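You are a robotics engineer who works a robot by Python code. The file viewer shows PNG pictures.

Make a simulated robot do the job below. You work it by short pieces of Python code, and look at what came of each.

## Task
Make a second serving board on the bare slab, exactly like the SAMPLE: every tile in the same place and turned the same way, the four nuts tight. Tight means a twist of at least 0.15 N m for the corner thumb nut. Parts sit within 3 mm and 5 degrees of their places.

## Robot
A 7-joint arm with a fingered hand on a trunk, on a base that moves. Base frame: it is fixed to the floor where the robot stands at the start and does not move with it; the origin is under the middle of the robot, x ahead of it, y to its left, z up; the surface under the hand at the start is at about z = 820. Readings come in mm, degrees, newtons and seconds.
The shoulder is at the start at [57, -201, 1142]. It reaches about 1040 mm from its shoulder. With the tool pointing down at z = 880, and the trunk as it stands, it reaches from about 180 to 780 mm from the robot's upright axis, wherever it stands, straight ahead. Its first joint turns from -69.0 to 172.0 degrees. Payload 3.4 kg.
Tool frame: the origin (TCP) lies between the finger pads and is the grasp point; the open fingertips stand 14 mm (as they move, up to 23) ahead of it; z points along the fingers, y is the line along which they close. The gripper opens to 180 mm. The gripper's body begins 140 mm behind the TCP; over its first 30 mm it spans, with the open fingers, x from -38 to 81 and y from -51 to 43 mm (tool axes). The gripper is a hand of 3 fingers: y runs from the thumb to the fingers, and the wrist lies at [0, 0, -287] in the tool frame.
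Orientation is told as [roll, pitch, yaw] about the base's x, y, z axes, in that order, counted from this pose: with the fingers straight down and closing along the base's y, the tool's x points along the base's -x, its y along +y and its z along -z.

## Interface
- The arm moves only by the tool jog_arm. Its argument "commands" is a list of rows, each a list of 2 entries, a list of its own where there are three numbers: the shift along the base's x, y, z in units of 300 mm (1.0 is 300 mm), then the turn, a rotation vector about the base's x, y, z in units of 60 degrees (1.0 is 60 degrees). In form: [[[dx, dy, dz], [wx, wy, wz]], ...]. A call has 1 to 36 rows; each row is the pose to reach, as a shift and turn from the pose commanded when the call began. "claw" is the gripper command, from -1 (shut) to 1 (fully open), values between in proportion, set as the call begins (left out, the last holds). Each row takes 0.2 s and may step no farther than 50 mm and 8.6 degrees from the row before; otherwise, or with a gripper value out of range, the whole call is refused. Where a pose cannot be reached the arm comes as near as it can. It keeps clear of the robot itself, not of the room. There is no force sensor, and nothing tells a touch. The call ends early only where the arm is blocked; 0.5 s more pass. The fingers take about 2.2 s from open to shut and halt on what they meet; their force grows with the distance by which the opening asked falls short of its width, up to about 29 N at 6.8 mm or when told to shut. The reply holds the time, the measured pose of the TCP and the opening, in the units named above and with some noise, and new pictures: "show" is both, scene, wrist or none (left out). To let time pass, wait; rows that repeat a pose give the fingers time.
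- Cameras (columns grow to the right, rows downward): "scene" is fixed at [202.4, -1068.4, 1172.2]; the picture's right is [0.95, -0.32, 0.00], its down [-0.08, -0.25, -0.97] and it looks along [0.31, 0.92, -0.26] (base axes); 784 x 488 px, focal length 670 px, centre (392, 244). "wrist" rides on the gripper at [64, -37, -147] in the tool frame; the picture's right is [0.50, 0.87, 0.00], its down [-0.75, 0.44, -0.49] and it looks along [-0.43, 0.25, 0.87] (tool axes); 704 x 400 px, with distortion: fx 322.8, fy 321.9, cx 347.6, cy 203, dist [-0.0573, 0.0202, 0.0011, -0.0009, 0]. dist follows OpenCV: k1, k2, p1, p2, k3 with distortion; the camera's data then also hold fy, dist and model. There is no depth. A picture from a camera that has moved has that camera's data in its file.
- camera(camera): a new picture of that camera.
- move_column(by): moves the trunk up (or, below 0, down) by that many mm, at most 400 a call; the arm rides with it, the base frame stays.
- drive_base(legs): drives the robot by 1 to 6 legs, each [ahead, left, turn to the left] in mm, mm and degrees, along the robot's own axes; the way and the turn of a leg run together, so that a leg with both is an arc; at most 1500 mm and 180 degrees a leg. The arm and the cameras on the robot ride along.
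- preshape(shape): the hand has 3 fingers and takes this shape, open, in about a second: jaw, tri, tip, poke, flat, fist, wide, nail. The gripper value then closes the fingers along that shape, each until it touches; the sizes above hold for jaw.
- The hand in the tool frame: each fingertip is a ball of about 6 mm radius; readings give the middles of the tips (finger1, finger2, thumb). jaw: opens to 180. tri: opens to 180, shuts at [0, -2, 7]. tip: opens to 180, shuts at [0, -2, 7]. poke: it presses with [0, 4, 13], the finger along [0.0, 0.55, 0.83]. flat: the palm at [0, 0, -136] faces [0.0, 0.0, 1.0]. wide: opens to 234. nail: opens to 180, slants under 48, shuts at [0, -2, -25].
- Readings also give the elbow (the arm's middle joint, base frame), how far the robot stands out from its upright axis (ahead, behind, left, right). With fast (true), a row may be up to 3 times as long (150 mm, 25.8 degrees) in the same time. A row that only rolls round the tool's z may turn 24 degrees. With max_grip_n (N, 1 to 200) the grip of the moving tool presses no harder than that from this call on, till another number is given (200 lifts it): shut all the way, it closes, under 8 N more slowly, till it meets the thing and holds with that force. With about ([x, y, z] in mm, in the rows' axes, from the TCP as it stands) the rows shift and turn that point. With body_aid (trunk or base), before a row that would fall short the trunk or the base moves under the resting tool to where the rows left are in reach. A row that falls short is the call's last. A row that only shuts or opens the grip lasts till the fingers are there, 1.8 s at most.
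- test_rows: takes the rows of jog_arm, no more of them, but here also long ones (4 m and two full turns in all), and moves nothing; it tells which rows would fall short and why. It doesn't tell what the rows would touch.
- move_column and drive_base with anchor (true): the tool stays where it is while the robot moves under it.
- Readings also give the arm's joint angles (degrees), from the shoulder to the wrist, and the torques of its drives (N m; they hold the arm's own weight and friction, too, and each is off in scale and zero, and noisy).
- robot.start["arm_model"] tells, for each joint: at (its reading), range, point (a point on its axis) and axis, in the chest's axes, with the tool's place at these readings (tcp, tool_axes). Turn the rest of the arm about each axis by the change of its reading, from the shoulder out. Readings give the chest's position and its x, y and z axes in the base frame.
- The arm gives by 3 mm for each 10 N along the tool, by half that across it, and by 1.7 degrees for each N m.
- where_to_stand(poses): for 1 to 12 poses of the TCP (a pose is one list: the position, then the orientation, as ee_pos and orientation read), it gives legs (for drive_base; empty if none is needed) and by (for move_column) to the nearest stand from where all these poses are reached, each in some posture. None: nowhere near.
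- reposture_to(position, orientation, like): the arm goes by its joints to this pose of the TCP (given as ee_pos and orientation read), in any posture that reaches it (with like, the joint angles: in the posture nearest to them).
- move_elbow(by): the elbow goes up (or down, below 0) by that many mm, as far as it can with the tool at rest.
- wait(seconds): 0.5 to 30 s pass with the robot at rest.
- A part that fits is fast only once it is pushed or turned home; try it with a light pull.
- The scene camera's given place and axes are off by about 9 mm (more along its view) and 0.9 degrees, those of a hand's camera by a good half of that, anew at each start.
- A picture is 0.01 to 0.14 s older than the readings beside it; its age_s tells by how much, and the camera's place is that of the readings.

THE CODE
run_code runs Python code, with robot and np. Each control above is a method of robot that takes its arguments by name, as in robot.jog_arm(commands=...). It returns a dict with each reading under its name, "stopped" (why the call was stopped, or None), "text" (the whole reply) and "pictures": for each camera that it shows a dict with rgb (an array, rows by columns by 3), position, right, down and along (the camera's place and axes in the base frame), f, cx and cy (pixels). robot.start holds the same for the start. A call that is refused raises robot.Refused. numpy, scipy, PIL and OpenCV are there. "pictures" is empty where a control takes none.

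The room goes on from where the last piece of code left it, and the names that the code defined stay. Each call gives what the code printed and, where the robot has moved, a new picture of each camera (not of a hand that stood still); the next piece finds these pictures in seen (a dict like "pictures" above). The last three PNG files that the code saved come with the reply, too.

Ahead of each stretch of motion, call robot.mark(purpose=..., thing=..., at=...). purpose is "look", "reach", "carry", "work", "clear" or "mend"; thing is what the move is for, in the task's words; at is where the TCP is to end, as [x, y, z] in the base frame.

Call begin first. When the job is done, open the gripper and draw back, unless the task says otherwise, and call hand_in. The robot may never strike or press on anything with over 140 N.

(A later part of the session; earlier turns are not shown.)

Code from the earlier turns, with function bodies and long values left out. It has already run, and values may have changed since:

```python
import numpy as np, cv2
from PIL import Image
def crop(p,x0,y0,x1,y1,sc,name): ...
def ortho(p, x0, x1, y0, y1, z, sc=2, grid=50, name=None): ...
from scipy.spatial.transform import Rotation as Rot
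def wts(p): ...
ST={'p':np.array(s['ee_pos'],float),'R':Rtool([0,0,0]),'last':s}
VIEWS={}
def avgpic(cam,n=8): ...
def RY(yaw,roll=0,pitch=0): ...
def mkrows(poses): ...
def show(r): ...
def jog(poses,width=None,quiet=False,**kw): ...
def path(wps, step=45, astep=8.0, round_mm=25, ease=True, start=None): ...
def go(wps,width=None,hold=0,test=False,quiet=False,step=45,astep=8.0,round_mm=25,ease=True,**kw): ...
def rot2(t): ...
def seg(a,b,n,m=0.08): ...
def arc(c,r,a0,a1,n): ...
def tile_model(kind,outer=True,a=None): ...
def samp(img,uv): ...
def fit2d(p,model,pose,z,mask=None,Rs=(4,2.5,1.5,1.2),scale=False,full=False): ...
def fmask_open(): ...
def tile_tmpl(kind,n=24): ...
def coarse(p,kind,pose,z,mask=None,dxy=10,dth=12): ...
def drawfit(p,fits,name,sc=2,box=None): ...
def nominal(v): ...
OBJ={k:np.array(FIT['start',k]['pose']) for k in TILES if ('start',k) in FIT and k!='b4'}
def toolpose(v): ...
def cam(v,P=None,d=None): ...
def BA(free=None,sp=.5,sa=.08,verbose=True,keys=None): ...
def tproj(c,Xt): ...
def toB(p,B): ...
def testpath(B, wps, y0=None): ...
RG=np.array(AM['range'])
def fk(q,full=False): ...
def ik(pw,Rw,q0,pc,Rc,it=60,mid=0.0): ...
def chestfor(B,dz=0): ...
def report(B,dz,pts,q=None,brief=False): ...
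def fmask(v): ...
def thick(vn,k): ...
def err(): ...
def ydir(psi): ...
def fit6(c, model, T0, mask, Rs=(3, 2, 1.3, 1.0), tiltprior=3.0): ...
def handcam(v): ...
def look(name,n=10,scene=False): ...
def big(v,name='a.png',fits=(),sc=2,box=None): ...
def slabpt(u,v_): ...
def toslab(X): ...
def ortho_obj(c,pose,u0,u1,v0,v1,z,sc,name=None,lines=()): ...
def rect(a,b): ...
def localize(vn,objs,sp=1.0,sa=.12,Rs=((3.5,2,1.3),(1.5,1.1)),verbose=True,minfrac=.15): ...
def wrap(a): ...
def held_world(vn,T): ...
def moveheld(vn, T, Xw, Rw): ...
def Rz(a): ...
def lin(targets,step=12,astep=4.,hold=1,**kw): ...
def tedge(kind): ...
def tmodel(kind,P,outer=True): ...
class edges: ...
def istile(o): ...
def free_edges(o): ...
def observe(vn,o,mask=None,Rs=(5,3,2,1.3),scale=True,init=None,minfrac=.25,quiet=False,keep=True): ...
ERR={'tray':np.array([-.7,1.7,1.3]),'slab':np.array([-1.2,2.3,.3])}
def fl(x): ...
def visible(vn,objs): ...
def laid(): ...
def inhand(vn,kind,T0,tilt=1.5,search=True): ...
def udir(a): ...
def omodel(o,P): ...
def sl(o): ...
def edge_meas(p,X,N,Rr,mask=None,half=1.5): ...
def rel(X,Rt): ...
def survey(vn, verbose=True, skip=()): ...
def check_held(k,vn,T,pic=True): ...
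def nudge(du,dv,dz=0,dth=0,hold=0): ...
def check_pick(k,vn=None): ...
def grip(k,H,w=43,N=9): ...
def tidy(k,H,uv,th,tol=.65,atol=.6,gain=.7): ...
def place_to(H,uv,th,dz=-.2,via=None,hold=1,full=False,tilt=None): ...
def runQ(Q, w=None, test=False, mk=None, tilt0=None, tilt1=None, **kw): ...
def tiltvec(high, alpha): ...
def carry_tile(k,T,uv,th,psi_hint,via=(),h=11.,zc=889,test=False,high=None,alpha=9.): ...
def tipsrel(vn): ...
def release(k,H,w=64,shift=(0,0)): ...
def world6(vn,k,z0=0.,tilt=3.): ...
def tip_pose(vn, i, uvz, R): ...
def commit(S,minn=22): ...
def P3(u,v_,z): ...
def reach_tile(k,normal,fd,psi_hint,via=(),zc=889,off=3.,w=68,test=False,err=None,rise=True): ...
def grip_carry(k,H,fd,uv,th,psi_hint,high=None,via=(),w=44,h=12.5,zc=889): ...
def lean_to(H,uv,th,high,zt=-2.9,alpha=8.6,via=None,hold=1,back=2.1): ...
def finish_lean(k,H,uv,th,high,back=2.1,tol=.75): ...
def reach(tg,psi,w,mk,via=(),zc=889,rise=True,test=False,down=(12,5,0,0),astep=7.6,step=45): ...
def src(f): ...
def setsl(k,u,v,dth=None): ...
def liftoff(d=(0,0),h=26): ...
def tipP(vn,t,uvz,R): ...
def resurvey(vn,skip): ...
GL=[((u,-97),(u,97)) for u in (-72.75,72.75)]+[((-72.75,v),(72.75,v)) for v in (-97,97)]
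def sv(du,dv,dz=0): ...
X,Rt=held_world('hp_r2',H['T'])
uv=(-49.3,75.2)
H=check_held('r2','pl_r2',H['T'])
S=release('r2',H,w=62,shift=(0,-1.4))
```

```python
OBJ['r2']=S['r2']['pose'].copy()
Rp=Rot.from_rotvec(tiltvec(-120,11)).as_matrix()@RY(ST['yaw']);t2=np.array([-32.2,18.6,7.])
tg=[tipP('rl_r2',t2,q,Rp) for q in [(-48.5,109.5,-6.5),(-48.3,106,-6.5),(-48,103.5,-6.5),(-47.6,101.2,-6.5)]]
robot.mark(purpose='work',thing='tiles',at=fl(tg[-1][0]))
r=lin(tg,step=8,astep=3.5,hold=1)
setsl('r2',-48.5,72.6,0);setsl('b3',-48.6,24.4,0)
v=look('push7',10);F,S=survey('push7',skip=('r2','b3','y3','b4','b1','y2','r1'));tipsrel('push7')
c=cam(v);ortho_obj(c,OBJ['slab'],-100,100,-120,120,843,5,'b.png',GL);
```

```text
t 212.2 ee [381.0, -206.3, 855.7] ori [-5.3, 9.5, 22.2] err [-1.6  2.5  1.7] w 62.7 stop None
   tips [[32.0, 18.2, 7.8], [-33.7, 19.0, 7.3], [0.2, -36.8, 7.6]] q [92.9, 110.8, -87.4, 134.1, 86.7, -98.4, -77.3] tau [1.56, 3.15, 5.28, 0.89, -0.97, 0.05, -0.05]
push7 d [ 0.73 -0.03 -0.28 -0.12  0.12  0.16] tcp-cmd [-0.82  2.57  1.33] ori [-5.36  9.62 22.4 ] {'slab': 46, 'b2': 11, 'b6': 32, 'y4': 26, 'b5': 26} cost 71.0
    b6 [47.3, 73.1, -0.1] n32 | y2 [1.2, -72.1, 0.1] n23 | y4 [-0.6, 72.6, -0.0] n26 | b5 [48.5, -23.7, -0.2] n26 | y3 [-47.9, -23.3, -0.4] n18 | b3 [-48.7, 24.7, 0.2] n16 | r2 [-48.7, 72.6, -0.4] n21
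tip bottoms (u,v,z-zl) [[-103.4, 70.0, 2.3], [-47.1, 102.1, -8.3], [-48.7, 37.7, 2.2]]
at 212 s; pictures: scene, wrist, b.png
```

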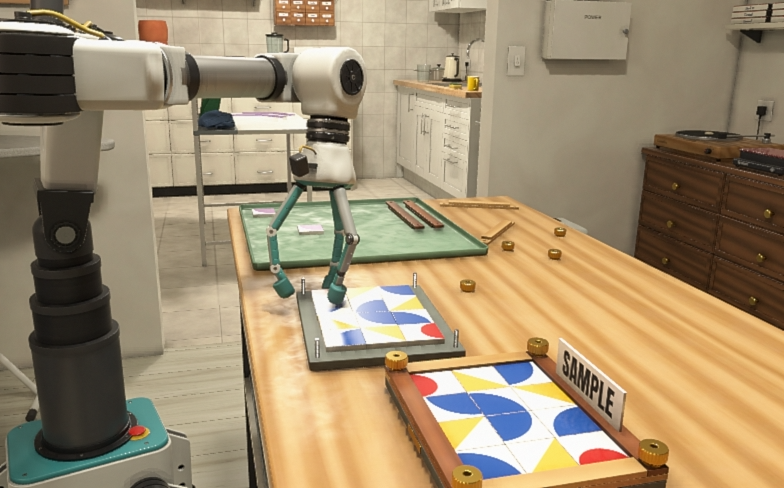

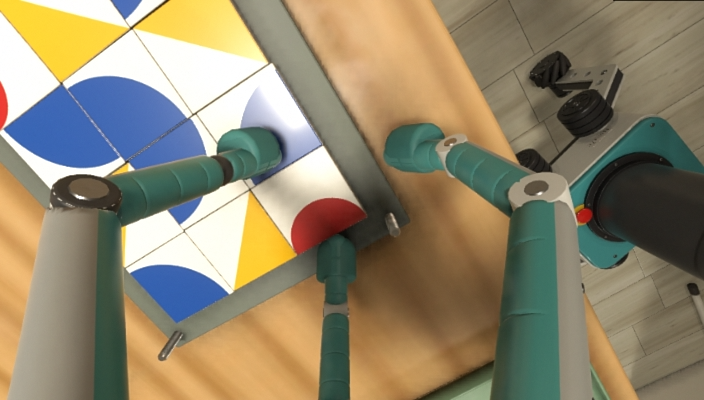

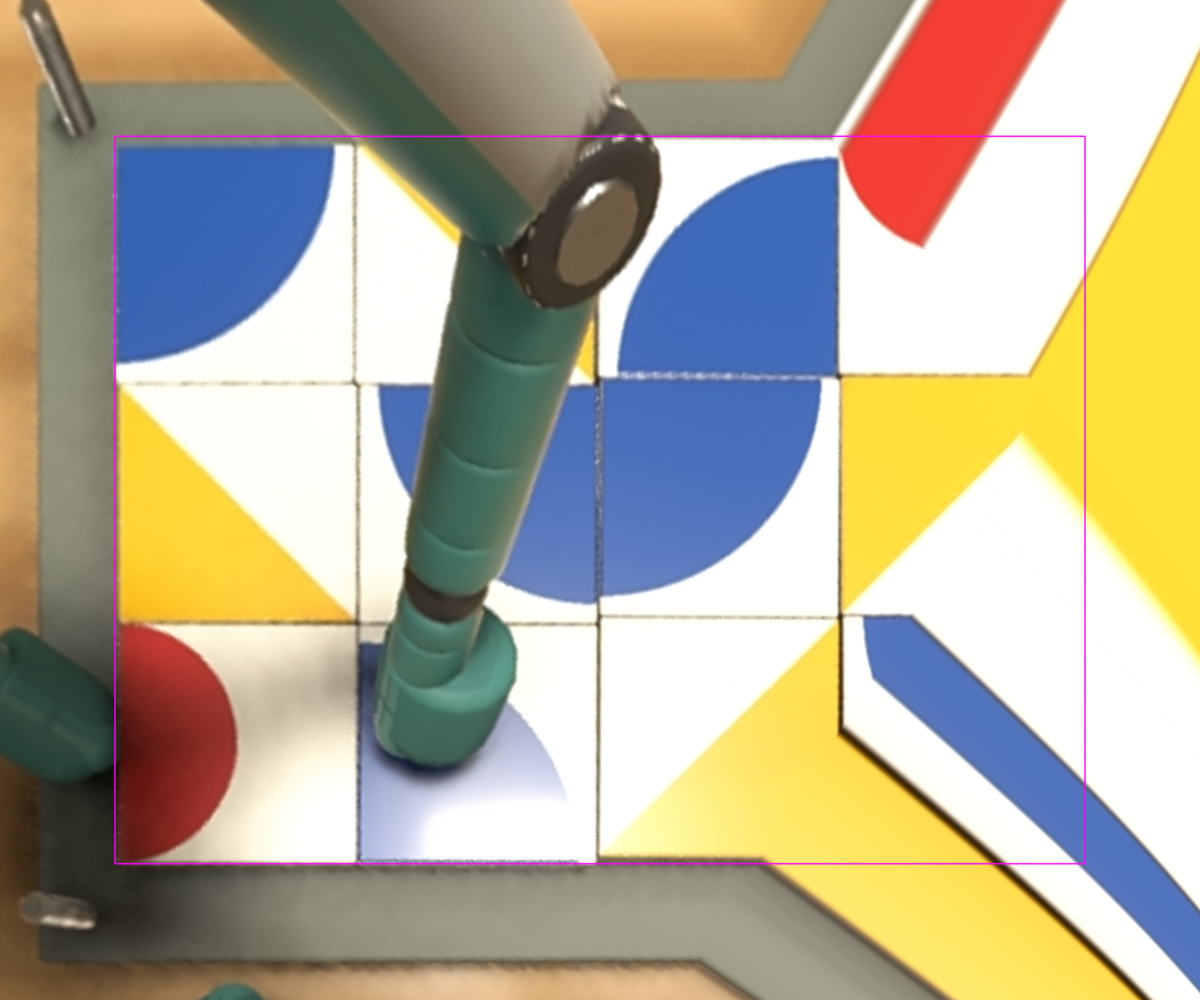

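```python
commit(S,18)
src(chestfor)
L_=ST['last'];print({k:(v if k not in('pictures','text') else None) for k,v in L_.items()})
def P6(x,y,z,psi): return [float(x),float(y),float(z),0.,0.,float(wrap(psi))]
studs={k:slabpt(*q) for k,q in dict(fl=(82.75,107),fr=(82.75,-107),nl=(-82.75,107),nr=(-82.75,-107)).items()}
print(studs)
pts=dict(l1=P6(812,98,835,46),l2=P6(875,337,835,-25),n3=P6(841,-76,835,0),n4=P6(933,55,835,0),d1=P6(672,260,840,-93),n2=P6(784,-7,835,0))
for k,q in studs.items(): pts[k]=P6(*q,865,0)
for names in [list(pts),['l1','l2','fl','fr','nl','nr','d1'],['l2'],['n4'],['n3'],['n3','n4','fl','fr','nl','nr'],['n3','n4','fl','fr']]:
    r=robot.where_to_stand(poses=[pts[k] for k in names]);print(names,r['text'][:300])
for k in ['l1','l2','n3','n4']:
    q=pts[k];r=robot.test_rows(commands=mkrows([(np.array([560,-100,890.]),RY(20)),(np.array(q[:3]),RY(q[5]))]));print(k,r['text'][:500])
```

```text
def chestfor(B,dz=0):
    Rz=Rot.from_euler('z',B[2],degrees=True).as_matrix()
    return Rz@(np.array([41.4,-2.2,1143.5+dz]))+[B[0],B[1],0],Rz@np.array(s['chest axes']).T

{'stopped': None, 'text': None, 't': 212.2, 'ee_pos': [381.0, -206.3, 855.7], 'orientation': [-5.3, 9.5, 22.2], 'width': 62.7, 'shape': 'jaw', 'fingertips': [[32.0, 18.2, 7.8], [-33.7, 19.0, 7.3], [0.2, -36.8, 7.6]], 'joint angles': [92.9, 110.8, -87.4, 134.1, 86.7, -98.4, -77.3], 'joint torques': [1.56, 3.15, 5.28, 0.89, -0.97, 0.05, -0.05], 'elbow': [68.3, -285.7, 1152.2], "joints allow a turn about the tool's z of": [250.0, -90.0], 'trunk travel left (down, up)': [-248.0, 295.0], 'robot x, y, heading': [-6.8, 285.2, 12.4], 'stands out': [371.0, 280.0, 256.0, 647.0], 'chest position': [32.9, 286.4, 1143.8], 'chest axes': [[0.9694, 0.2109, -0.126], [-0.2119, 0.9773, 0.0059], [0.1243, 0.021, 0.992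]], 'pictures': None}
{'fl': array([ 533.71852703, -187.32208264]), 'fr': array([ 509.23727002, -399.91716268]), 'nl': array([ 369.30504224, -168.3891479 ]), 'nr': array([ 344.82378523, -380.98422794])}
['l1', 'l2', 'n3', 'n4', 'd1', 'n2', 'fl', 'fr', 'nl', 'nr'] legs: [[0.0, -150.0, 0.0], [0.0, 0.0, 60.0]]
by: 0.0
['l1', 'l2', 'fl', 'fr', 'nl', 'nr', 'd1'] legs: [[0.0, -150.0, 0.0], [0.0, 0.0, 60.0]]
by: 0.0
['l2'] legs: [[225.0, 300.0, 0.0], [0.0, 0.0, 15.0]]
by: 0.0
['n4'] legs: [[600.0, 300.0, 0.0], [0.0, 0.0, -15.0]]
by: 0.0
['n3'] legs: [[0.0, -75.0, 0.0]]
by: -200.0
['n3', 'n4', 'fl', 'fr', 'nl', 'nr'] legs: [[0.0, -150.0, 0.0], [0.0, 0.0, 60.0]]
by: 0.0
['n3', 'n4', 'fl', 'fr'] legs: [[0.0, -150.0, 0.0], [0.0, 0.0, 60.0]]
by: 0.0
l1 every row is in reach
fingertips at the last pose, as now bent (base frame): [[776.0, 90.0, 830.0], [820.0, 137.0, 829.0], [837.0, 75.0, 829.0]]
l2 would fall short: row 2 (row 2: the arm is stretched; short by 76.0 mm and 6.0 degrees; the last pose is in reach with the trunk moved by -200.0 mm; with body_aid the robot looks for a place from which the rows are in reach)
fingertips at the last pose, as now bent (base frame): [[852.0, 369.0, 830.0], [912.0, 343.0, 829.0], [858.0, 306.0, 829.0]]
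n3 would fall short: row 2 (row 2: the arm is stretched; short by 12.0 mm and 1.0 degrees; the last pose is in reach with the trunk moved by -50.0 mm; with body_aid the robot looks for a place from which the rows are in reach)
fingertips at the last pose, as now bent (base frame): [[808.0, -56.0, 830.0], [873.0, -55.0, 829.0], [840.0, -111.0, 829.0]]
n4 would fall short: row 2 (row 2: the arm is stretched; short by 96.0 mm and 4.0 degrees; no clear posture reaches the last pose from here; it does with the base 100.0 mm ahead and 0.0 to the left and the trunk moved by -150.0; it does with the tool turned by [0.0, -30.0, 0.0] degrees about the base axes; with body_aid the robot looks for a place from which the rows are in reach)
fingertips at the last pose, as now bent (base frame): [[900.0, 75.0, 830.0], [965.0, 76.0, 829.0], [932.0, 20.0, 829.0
at 212 s; pictures: scene, wrist
```

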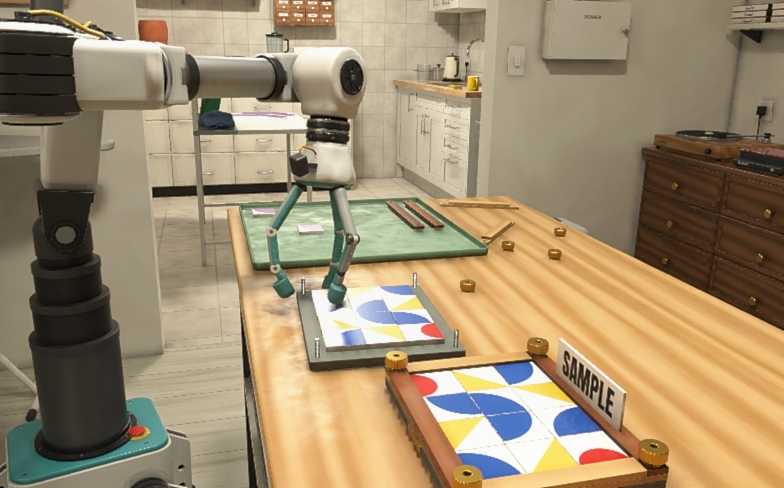

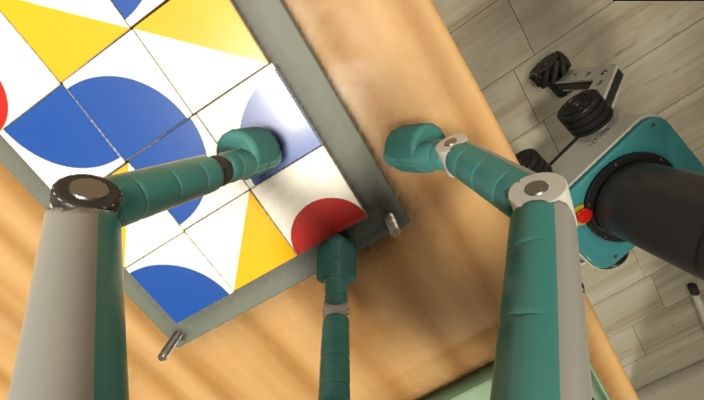

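```python
print(RG);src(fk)
W=[('nl',*studs['nl'],860),('nr',*studs['nr'],860),('fr',*studs['fr'],860),('fl',*studs['fl'],860),('n1',620,-189,838),('n2',784,-7,838),('n3',841,-76,838),('n4',933,55,838),('l1',818,104,835),('l2',875,337,835),('d1',672,260,840),('rb',*slabpt(0,-102),850),('lb',*slabpt(0,112),850),('nb',*slabpt(-80,0),850)]
rng=np.random.default_rng(0)
def best(B,dz,w,n=25):
    pc,Rc=chestfor(B,dz);out=[]
    for i in range(n):
        q0=rng.uniform(RG[:,0],RG[:,1])*.8;q,e=ik(np.array(w[1:],float),RY(0),q0,pc,Rc,it=50)
        p,Rt,P,A=fk(q,True);ang=np.degrees(np.arccos(np.clip(-(Rc@Rt)[2,2],-1,1)))
        if e<2 and ang<1: out.append((np.minimum(q-RG[:,0],RG[:,1]-q)[:6].min(),np.round(q).astype(int).tolist(),np.round(Rc@P[3]+pc).astype(int).tolist()))
    return sorted(out,reverse=True)
B=(25.4,138.7,72.4)
for w in W:
    o=best(B,0,w);print(w[0],len(o))
    for x in o[:4]: print('    ',round(x[0]),x[1],x[2])
```

```text
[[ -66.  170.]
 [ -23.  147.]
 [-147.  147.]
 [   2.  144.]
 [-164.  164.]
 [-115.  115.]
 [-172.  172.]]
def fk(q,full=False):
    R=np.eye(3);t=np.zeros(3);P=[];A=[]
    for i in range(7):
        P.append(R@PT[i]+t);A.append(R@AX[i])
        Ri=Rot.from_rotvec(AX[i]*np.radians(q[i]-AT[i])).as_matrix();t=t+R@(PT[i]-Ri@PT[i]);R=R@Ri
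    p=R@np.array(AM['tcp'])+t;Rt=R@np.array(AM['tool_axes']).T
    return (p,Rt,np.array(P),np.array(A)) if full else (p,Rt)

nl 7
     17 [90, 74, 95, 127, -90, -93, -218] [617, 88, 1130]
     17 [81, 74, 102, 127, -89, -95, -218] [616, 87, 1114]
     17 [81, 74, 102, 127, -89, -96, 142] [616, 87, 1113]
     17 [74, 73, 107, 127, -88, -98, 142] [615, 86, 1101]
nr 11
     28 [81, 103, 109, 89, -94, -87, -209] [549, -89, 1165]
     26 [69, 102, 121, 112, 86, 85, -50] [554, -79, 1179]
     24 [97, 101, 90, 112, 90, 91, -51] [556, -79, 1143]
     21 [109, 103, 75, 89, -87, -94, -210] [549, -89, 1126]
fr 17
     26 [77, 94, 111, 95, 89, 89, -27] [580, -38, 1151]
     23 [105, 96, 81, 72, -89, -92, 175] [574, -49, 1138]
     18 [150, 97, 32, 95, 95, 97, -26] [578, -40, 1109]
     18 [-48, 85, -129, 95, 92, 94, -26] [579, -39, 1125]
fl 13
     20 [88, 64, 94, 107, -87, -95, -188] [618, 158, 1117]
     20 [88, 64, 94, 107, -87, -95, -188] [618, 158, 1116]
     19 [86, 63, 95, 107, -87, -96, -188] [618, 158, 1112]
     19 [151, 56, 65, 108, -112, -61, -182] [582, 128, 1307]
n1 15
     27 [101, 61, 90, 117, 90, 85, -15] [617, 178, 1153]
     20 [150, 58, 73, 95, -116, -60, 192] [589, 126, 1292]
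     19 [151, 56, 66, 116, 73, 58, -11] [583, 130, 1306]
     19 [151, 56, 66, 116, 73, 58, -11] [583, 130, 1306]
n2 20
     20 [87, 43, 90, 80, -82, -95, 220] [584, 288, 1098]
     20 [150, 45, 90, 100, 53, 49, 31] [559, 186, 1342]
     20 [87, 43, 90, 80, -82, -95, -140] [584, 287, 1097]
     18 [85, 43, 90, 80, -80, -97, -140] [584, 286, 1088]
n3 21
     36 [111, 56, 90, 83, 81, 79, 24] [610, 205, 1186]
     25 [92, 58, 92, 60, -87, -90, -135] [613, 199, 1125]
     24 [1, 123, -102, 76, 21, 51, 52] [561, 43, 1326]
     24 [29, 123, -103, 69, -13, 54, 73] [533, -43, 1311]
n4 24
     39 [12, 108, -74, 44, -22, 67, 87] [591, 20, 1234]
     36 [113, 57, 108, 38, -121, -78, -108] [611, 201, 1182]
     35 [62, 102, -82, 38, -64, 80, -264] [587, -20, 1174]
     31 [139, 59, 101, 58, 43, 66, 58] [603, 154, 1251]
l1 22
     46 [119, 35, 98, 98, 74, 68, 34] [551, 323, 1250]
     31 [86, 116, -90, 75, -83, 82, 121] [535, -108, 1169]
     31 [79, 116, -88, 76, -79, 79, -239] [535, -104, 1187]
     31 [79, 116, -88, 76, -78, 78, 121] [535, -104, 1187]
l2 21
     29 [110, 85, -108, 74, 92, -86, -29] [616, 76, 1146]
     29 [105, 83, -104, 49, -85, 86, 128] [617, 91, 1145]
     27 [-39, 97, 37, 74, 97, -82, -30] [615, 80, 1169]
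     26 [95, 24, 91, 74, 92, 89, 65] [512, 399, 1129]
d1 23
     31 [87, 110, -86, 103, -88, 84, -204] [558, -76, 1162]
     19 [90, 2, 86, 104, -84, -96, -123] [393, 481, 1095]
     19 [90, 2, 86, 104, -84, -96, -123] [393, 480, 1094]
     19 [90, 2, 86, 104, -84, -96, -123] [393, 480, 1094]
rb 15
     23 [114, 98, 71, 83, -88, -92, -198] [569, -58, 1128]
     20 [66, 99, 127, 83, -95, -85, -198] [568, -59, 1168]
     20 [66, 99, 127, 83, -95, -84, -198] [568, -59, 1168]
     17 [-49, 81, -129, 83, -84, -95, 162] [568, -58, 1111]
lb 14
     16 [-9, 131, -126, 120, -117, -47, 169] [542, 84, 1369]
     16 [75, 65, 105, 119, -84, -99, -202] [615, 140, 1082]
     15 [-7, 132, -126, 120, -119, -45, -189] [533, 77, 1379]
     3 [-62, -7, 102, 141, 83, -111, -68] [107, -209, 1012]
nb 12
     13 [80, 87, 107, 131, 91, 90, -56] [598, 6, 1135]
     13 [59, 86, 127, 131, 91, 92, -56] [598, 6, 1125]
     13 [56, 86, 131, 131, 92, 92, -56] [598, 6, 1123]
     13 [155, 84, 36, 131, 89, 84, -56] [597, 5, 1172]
at 212 s; pictures: none, as the robot has not moved
```

```python
sc=avgpic('scene',8)
im=sc['rgb'].astype(float);im=np.clip(255*(im/255)**.55,0,255).astype(np.uint8)
crop(im,120,190,340,488,4,'a.png')
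ims=[ortho(cam(VIEWS[vn]),-900,500,-700,900,0,.4,200) for vn in ['hp_y3b','pk_b4','push7','hp_b4']]
Image.fromarray(np.vstack([np.hstack(ims[:2]),np.hstack(ims[2:])])).save('b.png')
```

```text
at 212 s; pictures: a.png, b.png
```

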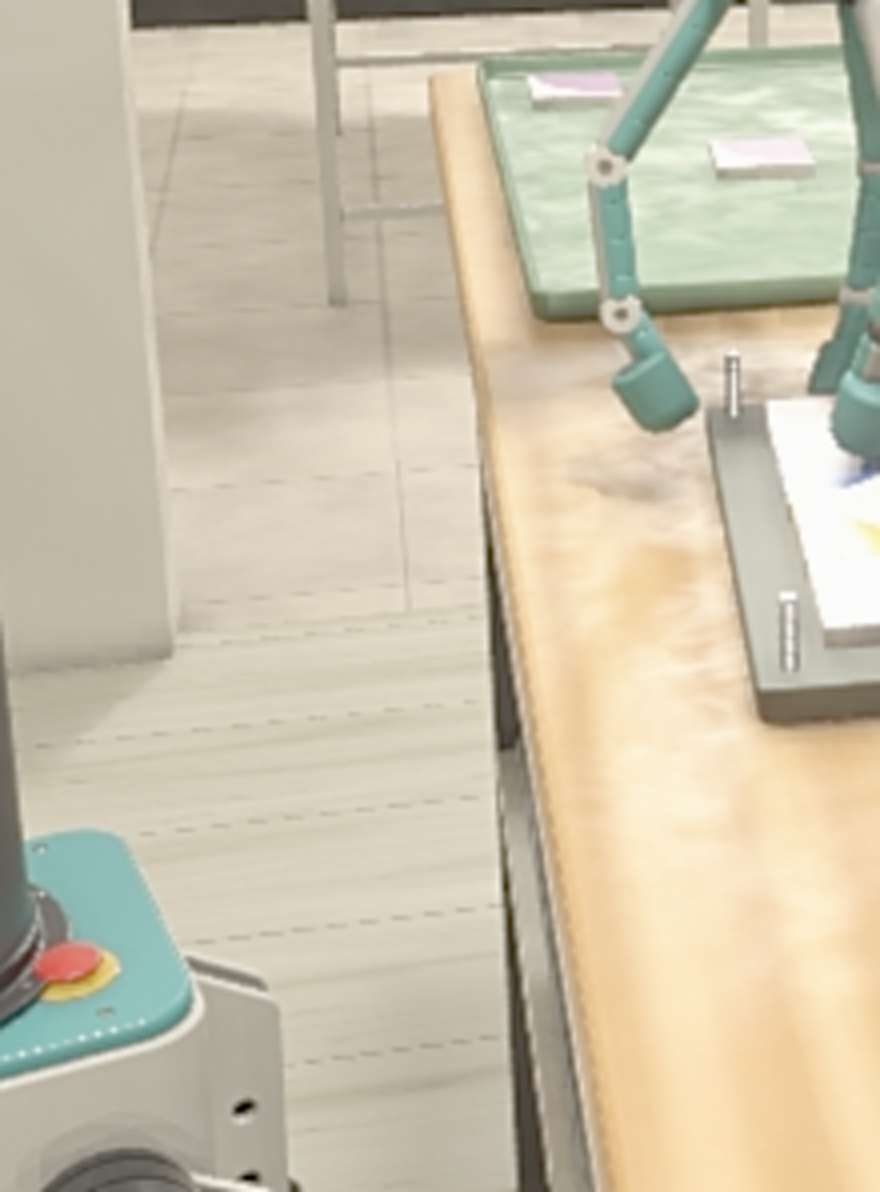

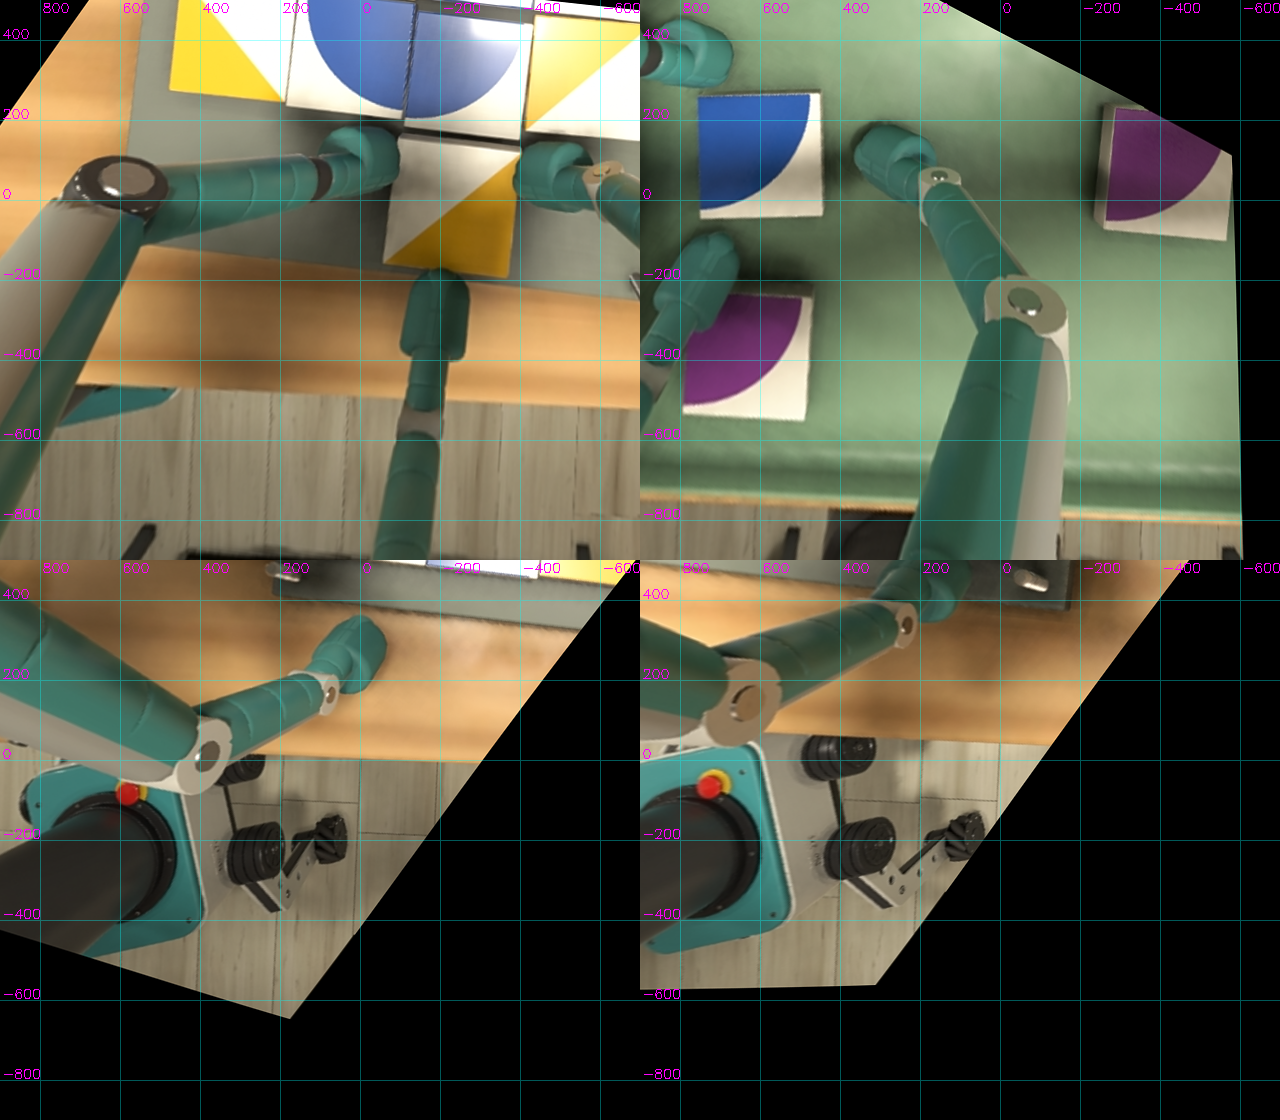

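```python
p1=ST['p'].copy();R1=ST['R']
P=[p1+sv(0,3,1),p1+sv(10,6,1.5),p1+sv(35,6.5,1.5),p1+sv(65,6.5,1.5),p1+sv(88,6,1.5),p1+sv(95,4.5,1.2),p1+sv(95.5,2,1),p1+sv(95.5,-.2,1),p1+sv(95.5,-.2,1)]
robot.mark(purpose='work',thing='tiles',at=fl(P[-1]))
r=jog([(p,R1) for p in P])
v=look('push8',10);F,S=survey('push8',skip=('b6','y1','b5','r1','b1','y2','b4'));tipsrel('push8')
c=cam(v);ortho_obj(c,OBJ['slab'],-100,100,-120,120,843,5,'b.png',GL);
def arcpath(B0,B1,n=30):
    th=np.radians(B1[2]-B0[2]);d=rot2(-B0[2])@(np.array(B1[:2])-B0[:2])
    V=lambda a:(np.array([[np.sin(a),np.cos(a)-1],[1-np.cos(a),np.sin(a)]])/a if abs(a)>1e-6 else np.eye(2))
    leg=np.linalg.solve(V(th),d);out=[]
    for t in np.linspace(0,1,n): out.append(np.r_[B0[:2]+rot2(B0[2])@(V(th*t)@leg*t),B0[2]+np.degrees(th*t)])
    return np.r_[leg,np.degrees(th)],np.array(out)
def clear(out):
    mx=-1e9;md=1e9
    for b in out:
        C=np.array([[255,238],[255,-238],[-255,238],[-255,-238]])@rot2(b[2]).T+b[:2];mx=max(mx,C[:,0].max())
        l=abs(rot2(-b[2])@(np.array([335,375])-b[:2]));md=min(md,np.linalg.norm(np.maximum(l-[255,238],0)))
    return round(mx),round(md)
B0=np.array(r['robot x, y, heading'])
for B1 in [(15,85,90),(20,80,90),(10,85,85),(5,90,80)]:
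    leg,out=arcpath(B0,B1);print(B1,leg.round(1),clear(out),'shoulder',(np.array(B1[:2])+rot2(B1[2])@[57,-201]).round())
```

```text
t 214.7 ee [477.0, -218.3, 855.6] ori [-5.3, 9.4, 22.3] err [-0.4  1.7  0.6] w 62.8 stop None
   tips [[32.0, 18.2, 7.8], [-33.9, 20.4, 7.6], [0.2, -36.8, 7.6]] q [90.7, 97.7, -84.6, 118.3, 86.4, -98.9, -80.1] tau [6.9, 3.45, 6.13, 0.44, -0.79, 0.09, 0.04]
push8 d [-0.47  0.71 -0.1   0.19  0.36  0.07] tcp-cmd [-1.07  2.33  0.71] ori [-4.97  9.62 22.46] {'slab': 45, 'b2': 15, 'y4': 19, 'b3': 23, 'r2': 23} cost 26.2
    b2 [-0.7, 24.5, -0.4] n15 | b6 [47.4, 73.1, -0.3] n29 | y4 [-0.5, 72.6, -0.2] n19 | y1 [47.0, 24.8, -0.1] n16 | b5 [48.1, -23.3, -0.3] n24 | b3 [-48.8, 24.4, -0.3] n23 | r2 [-48.7, 72.6, -0.2] n23
tip bottoms (u,v,z-zl) [[-8.2, 69.5, 2.8], [47.6, 103.0, -8.2], [46.5, 37.3, 2.4]]
(15, 85, 90) [-153.9 -153.9   77.6] (317, 83) shoulder [216. 142.]
(20, 80, 90) [-154.7 -161.5   77.6] (318, 83) shoulder [221. 137.]
(10, 85, 85) [-149.1 -154.9   72.6] (317, 87) shoulder [215. 124.]
(5, 90, 80) [-140.7 -152.3   67.6] (318, 91) shoulder [213. 111.]
at 215 s; pictures: scene, wrist, b.png
```

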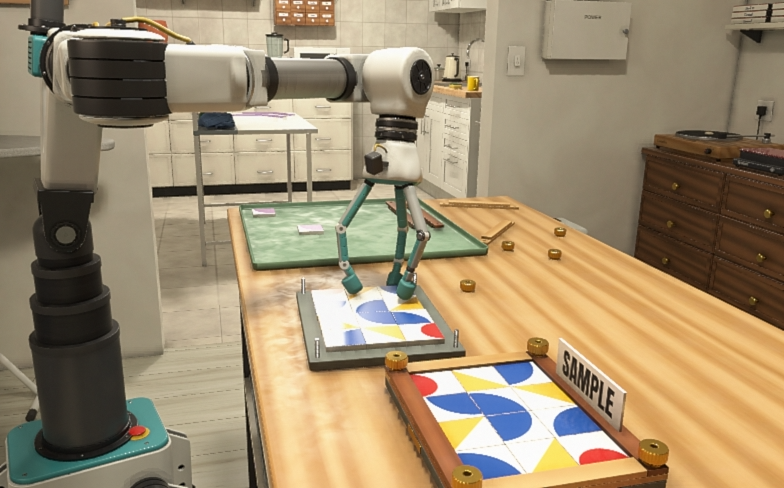

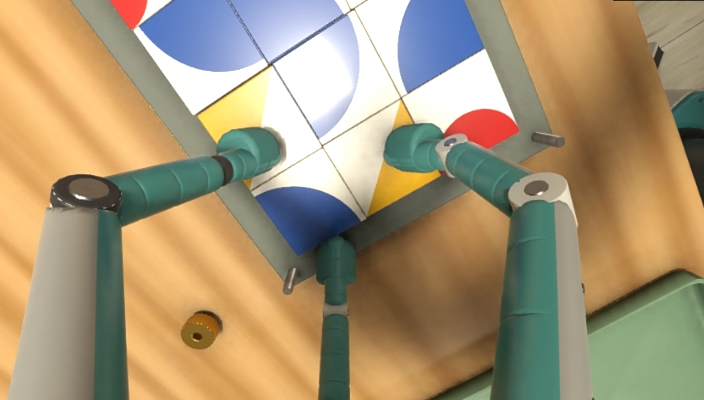

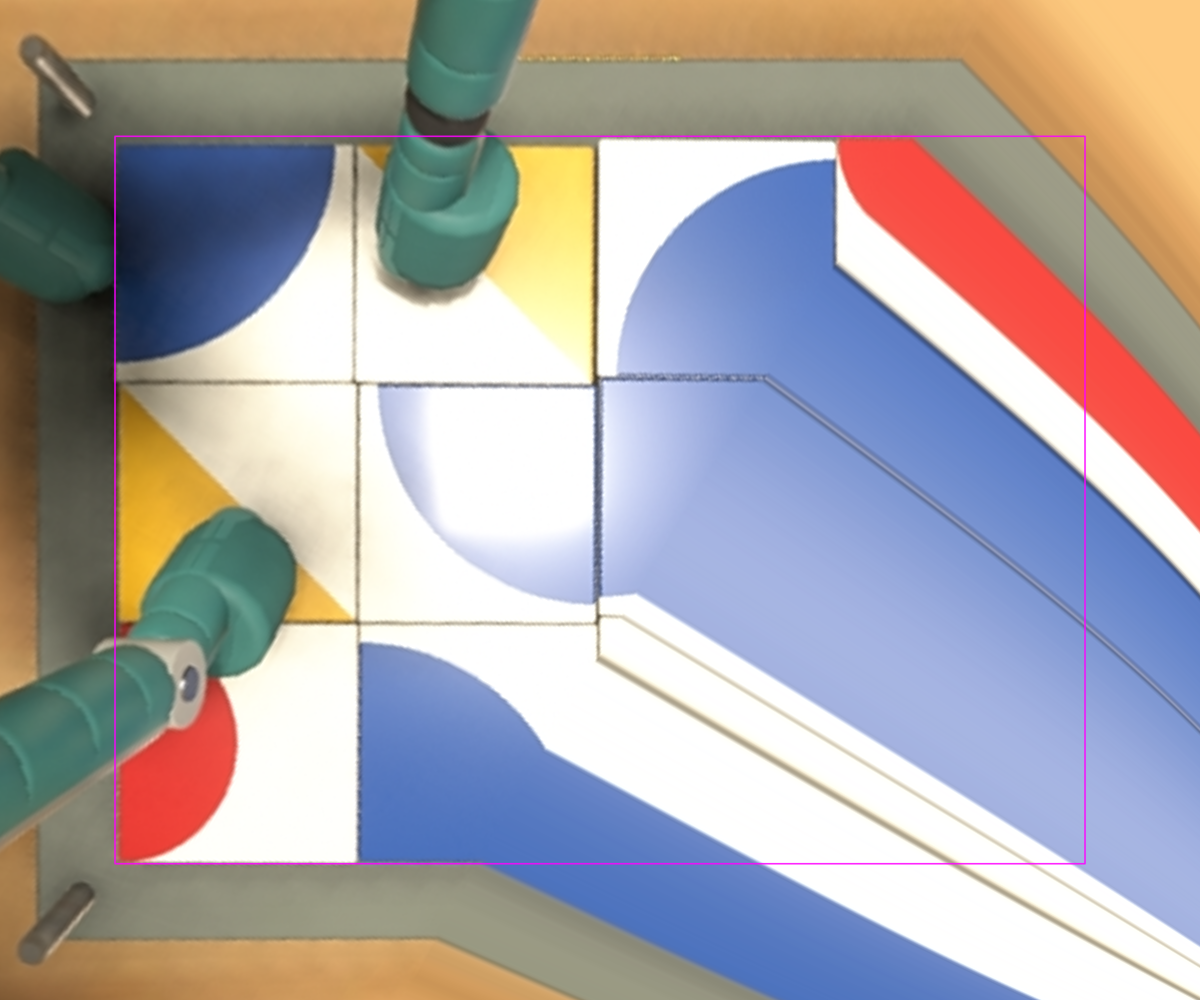

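```python
r=nudge(0,-1.1,.2,0,hold=1)
v=look('push9',10);F,S=survey('push9',skip=('b6','y1','b5','r1','b1','y2','b4'));tipsrel('push9')
```

```text
t 215.8 ee [478.3, -218.0, 856.2] ori [-5.3, 9.4, 22.2] err [1. 3. 1.] w 62.6 stop None
   tips [[32.0, 18.2, 7.8], [-32.8, 19.2, 7.0], [0.2, -36.8, 7.6]] q [90.7, 97.7, -84.6, 118.2, 86.4, -98.9, -80.2] tau [6.35, 4.53, 6.22, 0.45, -0.92, -0.36, 0.08]
push9 d [-1.32 -0.7  -0.88  0.17  0.35  0.06] tcp-cmd [-0.76  2.26  0.2 ] ori [-4.98  9.64 22.42] {'slab': 45, 'b2': 16, 'y4': 19, 'b3': 23, 'r2': 23} cost 28.9
    b2 [-0.7, 24.5, -0.4] n16 | b6 [47.7, 71.5, -0.5] n29 | y4 [-0.5, 72.6, -0.2] n19 | y1 [47.1, 23.4, -0.3] n16 | b5 [48.2, -24.0, -0.2] n24 | b3 [-48.8, 24.4, -0.3] n23 | r2 [-48.7, 72.6, -0.2] n23
tip bottoms (u,v,z-zl) [[-7.9, 68.4, 2.5], [47.6, 100.4, -7.6], [46.8, 36.1, 2.1]]
at 216 s; pictures: scene, wrist
```

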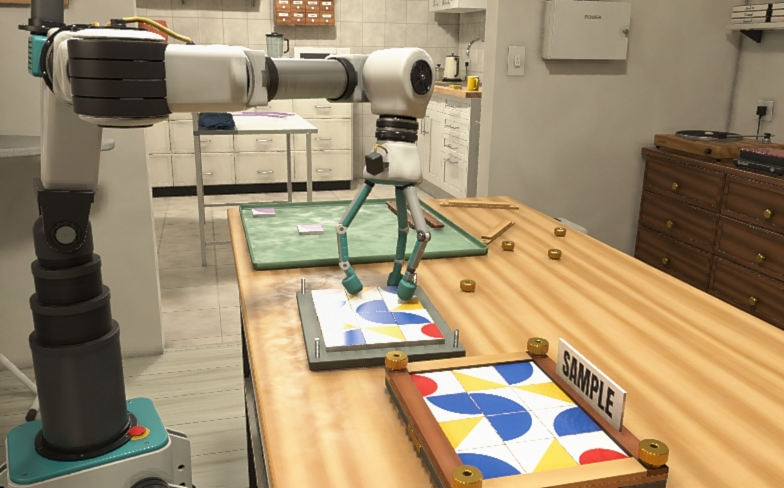

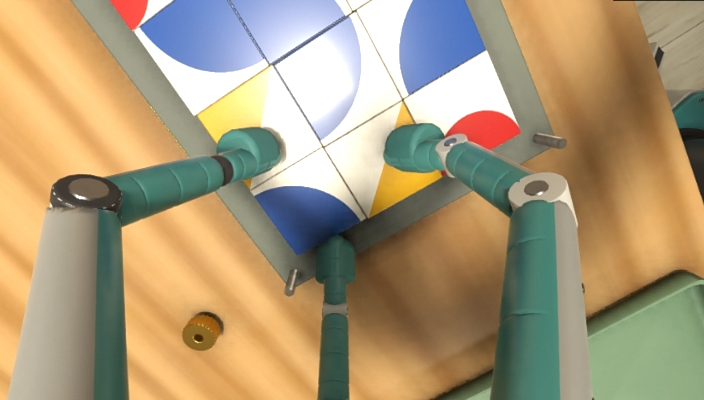

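```python
commit(S,16);setsl('r1',48.4,-72.5,.1)
B1=np.array([18,83,90.]);Bm=np.array([-48,175,52.])
l1_,o1=arcpath(B0,Bm);l2_,o2=arcpath(Bm,B1);print(l1_.round(1),clear(o1),l2_.round(1),clear(o2))
pc,Rc=chestfor(B1,0);q=np.array([100,45,88,75,-90,-92,0.])
for nm,w in [('l1',(818,104,900,-133.8)),('l1',(818,104,835,-133.8)),('lb',(*slabpt(0,102),860,-186.6)),('l2',(884,333,835,-205)),('rb',(*slabpt(0,-112),860,-186.6)),('d1',(677,260,840,-92.7)),('nb',(*slabpt(-78,0),860,-96.6)),('fb',(*slabpt(88,0),860,-96.6)),('n1',(620,-189,838,-180)),('nl',(*studs['nl'],865,-200)),('nr',(*studs['nr'],865,-200)),('fr',(*studs['fr'],865,-200)),('fl',(*studs['fl'],865,-200)),('n4',(933,55,838,-120))]:
    q,e=ik(np.array(w[:3],float),RY(w[3]),q,pc,Rc);p,Rt,P,A=fk(q,True);print(nm,q.round().astype(int),round(e,1),'elbow',(Rc@P[3]+pc).round())
    if nm=='l1' and w[2]==900: QL=q.copy()
```

```text
[-95.5 -72.7  39.6] (306, 98) [-66.7 -94.1  38. ] (297, 85)
l1 [102  54  83  71 -91 -94   8] 0.0 elbow [ 549.  338. 1162.]
l1 [ 97  54  93  71 -91 -87   8] 0.0 elbow [ 549.  338. 1140.]
lb [ 98  85  88 115 -90 -91 -13] 0.0 elbow [ 604.  139. 1143.]
l2 [ 96  49  93  41 -91 -88 115] 0.0 elbow [ 529.  369. 1135.]
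rb [ 98 116  88  78 -89 -91  -8] 0.0 elbow [ 549.  -60. 1139.]
d1 [ 99  23  93 100 -91 -86 -30] 0.0 elbow [ 398.  481. 1152.]
nb [ 100  105   86  107  -90  -92 -116] 0.0 elbow [ 581.    6. 1137.]
fb [100  98  85  88 -90 -91 -89] 0.0 elbow [ 595.   56. 1139.]
n1 [103  81  88  91 -91 -87   8] 0.0 elbow [ 603.  167. 1146.]
nl [101  91  84 124 -91 -92 -15] 0.0 elbow [ 603.  102. 1142.]
nr [100 120  84  87 -88 -93  -7] 0.0 elbow [ 536.  -80. 1134.]
fr [100 114  84  68 -88 -93  18] 0.0 elbow [ 557.  -46. 1137.]
fl [102  82  84 104 -91 -91  14] 0.0 elbow [ 604.  163. 1147.]
n4 [100  78  95  28 -98 -87  14] 0.0 elbow [ 602.  187. 1142.]
at 216 s; pictures: none, as the robot has not moved
```

```python
p1=ST['p'].copy();R1=ST['R'];y=ST['yaw']
robot.mark(purpose='clear',thing='tiles',at=fl(p1+[0,12,80]))
rv=Rot.from_matrix(R1@RY(y).T).as_rotvec()
P=[(p1+sv(0,2.5,2),1),(p1+sv(0,4,10),1),(p1+sv(0,5,28),.7),(p1+sv(0,8,55),.3),(p1+sv(0,12,80),0)]
r=jog([(p,Rot.from_rotvec(rv*a).as_matrix()@RY(y)) for p,a in P])
v=look('tiles_all',10);F,S=survey('tiles_all')
robot.mark(purpose='reach',thing='light frame bar',at=[818.,104.,835.])
zc_=ST['p'][2]
r=robot.drive_base(legs=[[float(x) for x in l1_],[float(x) for x in l2_]]);print(r['text'])
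ST['last']=r
```

```text
t 217.6 ee [478.1, -207.9, 933.6] ori [0.1, -0.1, 22.2] err [-0.6  1.2 -1.6] w 62.3 stop None
   tips [[32.0, 18.2, 7.8], [-32.6, 19.6, 6.7], [0.2, -36.8, 7.6]] q [96.8, 102.3, -75.0, 118.5, 96.7, -102.4, -83.1] tau [5.01, 0.82, 6.41, 0.28, -0.56, 0.28, 0.13]
tiles_all d [-0.07  0.87 -0.42  0.56  0.17  0.36] tcp-cmd [-0.85  2.15 -1.96] ori [ 0.63 -0.19 22.56] {'slab': 30, 'b2': 12, 'b6': 28, 'y4': 26, 'y1': 26, 'b5': 23, 'b3': 17, 'r2': 32} cost 189.5
    b6 [47.4, 70.9, -0.2] n28 | y4 [-0.7, 72.8, 0.1] n26 | y1 [47.2, 23.0, -0.0] n26 | b5 [48.4, -24.4, -0.2] n23 | b3 [-48.4, 24.5, -0.2] n17 | r2 [-48.4, 72.6, 0.0] n32
t: 221.7
ee_pos: [606.8, 432.8, 935.8]
orientation: [0.0, -0.1, 98.0]
width: 62.3
shape: jaw
fingertips: [[32.0, 18.2, 7.8], [-32.6, 19.6, 6.7], [0.2, -36.8, 7.6]]
joint angles: [96.8, 102.3, -75.0, 118.7, 96.7, -102.5, -82.8]
joint torques: [5.39, 2.41, 6.41, 0.3, -0.74, 0.33, -0.01]
elbow: [594.5, 67.5, 1145.7]
trunk travel left (down, up): [-245.0, 297.0]
robot x, y, heading: [12.1, 79.1, 87.9]
stands out: [435.0, 289.0, 266.0, 665.0]
chest position: [22.3, 124.1, 1138.4]
chest axes: [[0.0331, 0.9908, -0.1314], [-0.9994, 0.0343, 0.0068], [0.0113, 0.1311, 0.9913]]
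at 222 s; pictures: scene, wrist
```

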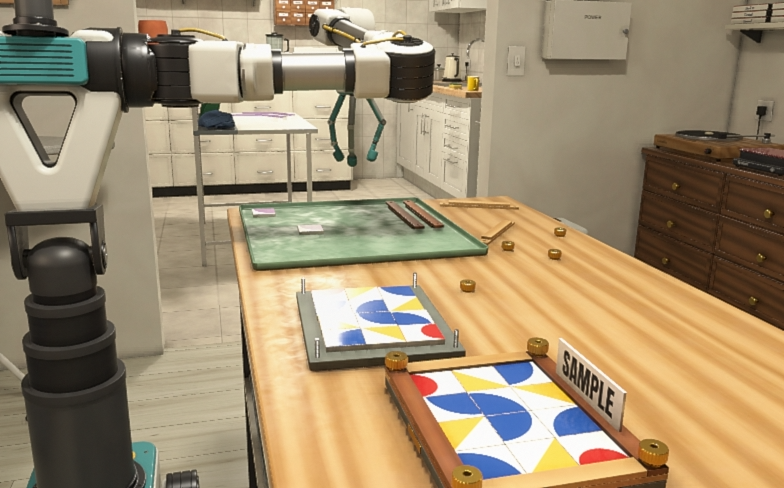

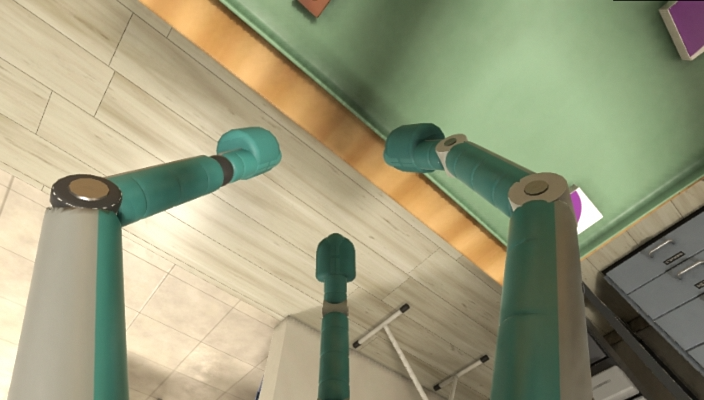

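```python
BB=np.array(r['robot x, y, heading']);pc=np.array(r['chest position']);Rc=np.array(r['chest axes']).T
psi=-133.8;tg=np.r_[np.array([818.2,104.2])+6.5*udir(psi+90),925]-ERR['tray']
q,e=ik(tg,RY(psi),np.array([104,54,82,71,-91,-95,8.]),pc,Rc);print(q.round(1),e)
robot.mark(purpose='reach',thing='light frame bar',at=fl(np.r_[tg[:2],835]))
try:
    r=robot.reposture_to(position=fl(tg),orientation=[0.,0.,psi],like=[float(x) for x in q]);print(r['text'])
    ST['last']=r;ST['p']=tg.copy();ST['R']=RY(psi);ST['yaw']=psi
except robot.Refused as ex: print('refused',ex)
```

```text
[107.3  52.5  78.7  69.4 -94.3 -95.1   9.1] 5.946631447342549e-13
refused it found no way there; nothing moved
at 222 s; pictures: scene, wrist
```

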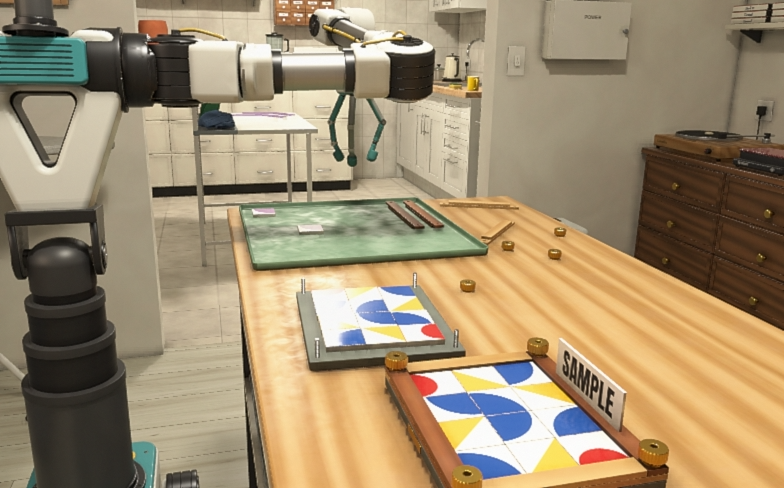

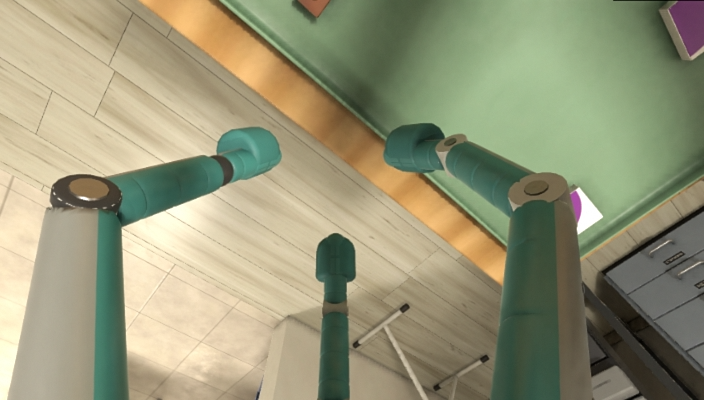

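```python
r=ST['last'];ST['p']=np.array(r['ee_pos'],float);ST['p'][2]=zc_;ST['yaw']=98.0;ST['R']=RY(98.)
def jpath(qa,qb,n=21):
    pa=Rc@fk(qa)[0]+pc;pb=Rc@fk(qb)[0]+pc;dev=0;zm=1e9;ez=1e9;lean=0
    for t in np.linspace(0,1,n):
        p,Rt,P,A=fk(qa+(qb-qa)*t,True);p=Rc@p+pc;d=pb-pa;s=np.clip((p-pa)@d/(d@d+1e-9),0,1)
        dev=max(dev,np.linalg.norm(p-pa-s*d));zm=min(zm,p[2]);ez=min(ez,(Rc@P[3]+pc)[2]);lean=max(lean,np.degrees(np.arccos(-(Rc@Rt)[2,2])))
    return round(dev),round(zm),round(ez),round(lean)
q0=np.array(r['joint angles'])
for psi in (-25,-205):
  for z in (900,925):
    tgB=np.array([884,333,z*1.]);qb,e=ik(tgB,RY(psi),np.array([100,49,85,41,-91,-90,115 if psi<-100 else -65.]),pc,Rc);print('B',psi,z,qb.round(),round(e,1),'direct',jpath(q0,qb))
    for x,y_,za in [(760,385,930),(800,368,930),(840,350,930),(865,340,930)]:
        for pa in (60,0,-25):
            qa,e=ik(np.array([x,y_,za*1.]),RY(pa),q0,pc,Rc);print('    A',x,pa,qa.round(),jpath(qa,qb))
```

```text
B -25 900 [103.  46.  84.  41. -91. -94. -64.] 0.0 direct (554, 900, 1143, 75)
    A 760 60 [ 83. 104. -67.  95.  94. -98. -71.] (467, 900, 1158, 62)
    A 760 0 [ 83. 104. -67.  95.  94. -98. -11.] (467, 900, 1158, 62)
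    A 760 -25 [ 83. 104. -67.  95.  94. -98.  14.] (467, 900, 1158, 62)
    A 800 60 [ 83. 104. -67.  87.  93. -99. -78.] (439, 900, 1158, 58)
    A 800 0 [ 82. 104. -67.  87.  93. -99. -18.] (439, 900, 1158, 58)
    A 800 -25 [ 83. 104. -67.  87.  93. -99.   7.] (439, 900, 1158, 58)
    A 840 60 [ 83. 102. -67.  78.  91. -99. -85.] (400, 900, 1157, 53)
    A 840 0 [ 83. 102. -67.  78.  91. -99. -25.] (400, 900, 1157, 53)
    A 840 -25 [ 83. 102. -67.  78.  91. -99.  -0.] (400, 900, 1157, 53)
    A 865 60 [  84.  100.  -66.   71.   89. -100.  -90.] (361, 900, 1155, 49)
    A 865 0 [  83.  100.  -66.   71.   89. -100.  -30.] (361, 900, 1155, 49)
    A 865 -25 [  84.  100.  -66.   71.   89. -100.   -5.] (361, 900, 1155, 49)
B -25 925 [107.  46.  82.  40. -93. -95. -64.] 0.0 direct (530, 925, 1143, 75)
    A 760 60 [ 83. 104. -67.  95.  94. -98. -71.] (444, 925, 1159, 62)
    A 760 0 [ 83. 104. -67.  95.  94. -98. -11.] (444, 925, 1159, 62)
    A 760 -25 [ 83. 104. -67.  95.  94. -98.  14.] (444, 925, 1159, 62)
    A 800 60 [ 83. 104. -67.  87.  93. -99. -78.] (417, 925, 1158, 57)
    A 800 0 [ 82. 104. -67.  87.  93. -99. -18.] (417, 925, 1158, 57)
    A 800 -25 [ 83. 104. -67.  87.  93. -99.   7.] (417, 925, 1158, 57)
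    A 840 60 [ 83. 102. -67.  78.  91. -99. -85.] (383, 925, 1157, 52)
    A 840 0 [ 83. 102. -67.  78.  91. -99. -25.] (383, 925, 1157, 52)
    A 840 -25 [ 83. 102. -67.  78.  91. -99.  -0.] (383, 925, 1157, 52)
    A 865 60 [  84.  100.  -66.   71.   89. -100.  -90.] (357, 925, 1155, 48)
    A 865 0 [  83.  100.  -66.   71.   89. -100.  -30.] (356, 925, 1155, 48)
    A 865 -25 [  84.  100.  -66.   71.   89. -100.   -5.] (356, 925, 1155, 48)
B -205 900 [103.  46.  84.  41. -91. -94. 116.] 0.0 direct (554, 900, 1143, 75)
    A 760 60 [ 83. 104. -67.  95.  94. -98. -71.] (467, 900, 1158, 62)
    A 760 0 [ 83. 104. -67.  95.  94. -98. -11.] (467, 900, 1158, 62)
    A 760 -25 [ 83. 104. -67.  95.  94. -98.  14.] (467, 900, 1158, 62)
    A 800 60 [ 83. 104. -67.  87.  93. -99. -78.] (439, 900, 1158, 58)
    A 800 0 [ 82. 104. -67.  87.  93. -99. -18.] (439, 900, 1158, 58)
    A 800 -25 [ 83. 104. -67.  87.  93. -99.   7.] (439, 900, 1158, 58)
    A 840 60 [ 83. 102. -67.  78.  91. -99. -85.] (400, 900, 1157, 53)
    A 840 0 [ 83. 102. -67.  78.  91. -99. -25.] (400, 900, 1157, 53)
    A 840 -25 [ 83. 102. -67.  78.  91. -99.  -0.] (400, 900, 1157, 53)
    A 865 60 [  84.  100.  -66.   71.   89. -100.  -90.] (361, 900, 1155, 49)
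    A 865 0 [  83.  100.  -66.   71.   89. -100.  -30.] (361, 900, 1155, 49)
    A 865 -25 [  84.  100.  -66.   71.   89. -100.   -5.] (361, 900, 1155, 49)
B -205 925 [107.  46.  82.  40. -93. -95. 116.] 0.0 direct (530, 925, 1143, 75)
    A 760 60 [ 83. 104. -67.  95.  94. -98. -71.] (444, 925, 1159, 62)
    A 760 0 [ 83. 104. -67.  95.  94. -98. -11.] (444, 925, 1159, 62)
    A 760 -25 [ 83. 104. -67.  95.  94. -98.  14.] (444, 925, 1159, 62)
    A 800 60 [ 83. 104. -67.  87.  93. -99. -78.] (417, 925, 1158, 57)
    A 800 0 [ 82. 104. -67.  87.  93. -99. -18.] (417, 925, 1158, 57)
    A 800 -25 [ 83. 104. -67.  87.  93. -99.   7.] (417, 925, 1158, 57)
    A 840 60 [ 83. 102. -67.  78.  91. -99. -85.] (383, 925, 1157, 52)
    A 840 0 [ 83. 102. -67.  78.  91. -99. -25.] (383, 925, 1157, 52)
    A 840 -25 [ 83. 102. -67.  78.  91. -99.  -0.] (383, 925, 1157, 52)
    A 865 60 [  84.  100.  -66.   71.   89. -100.  -90.] (357, 925, 1155, 48)
    A 865 0 [  83.  100.  -66.   71.   89. -100.  -30.] (356, 925, 1155, 48)
    A 865 -25 [  84.  100.  -66.   71.   89. -100.   -5.] (356, 925, 1155, 48)
at 222 s; pictures: none, as the robot has not moved
```

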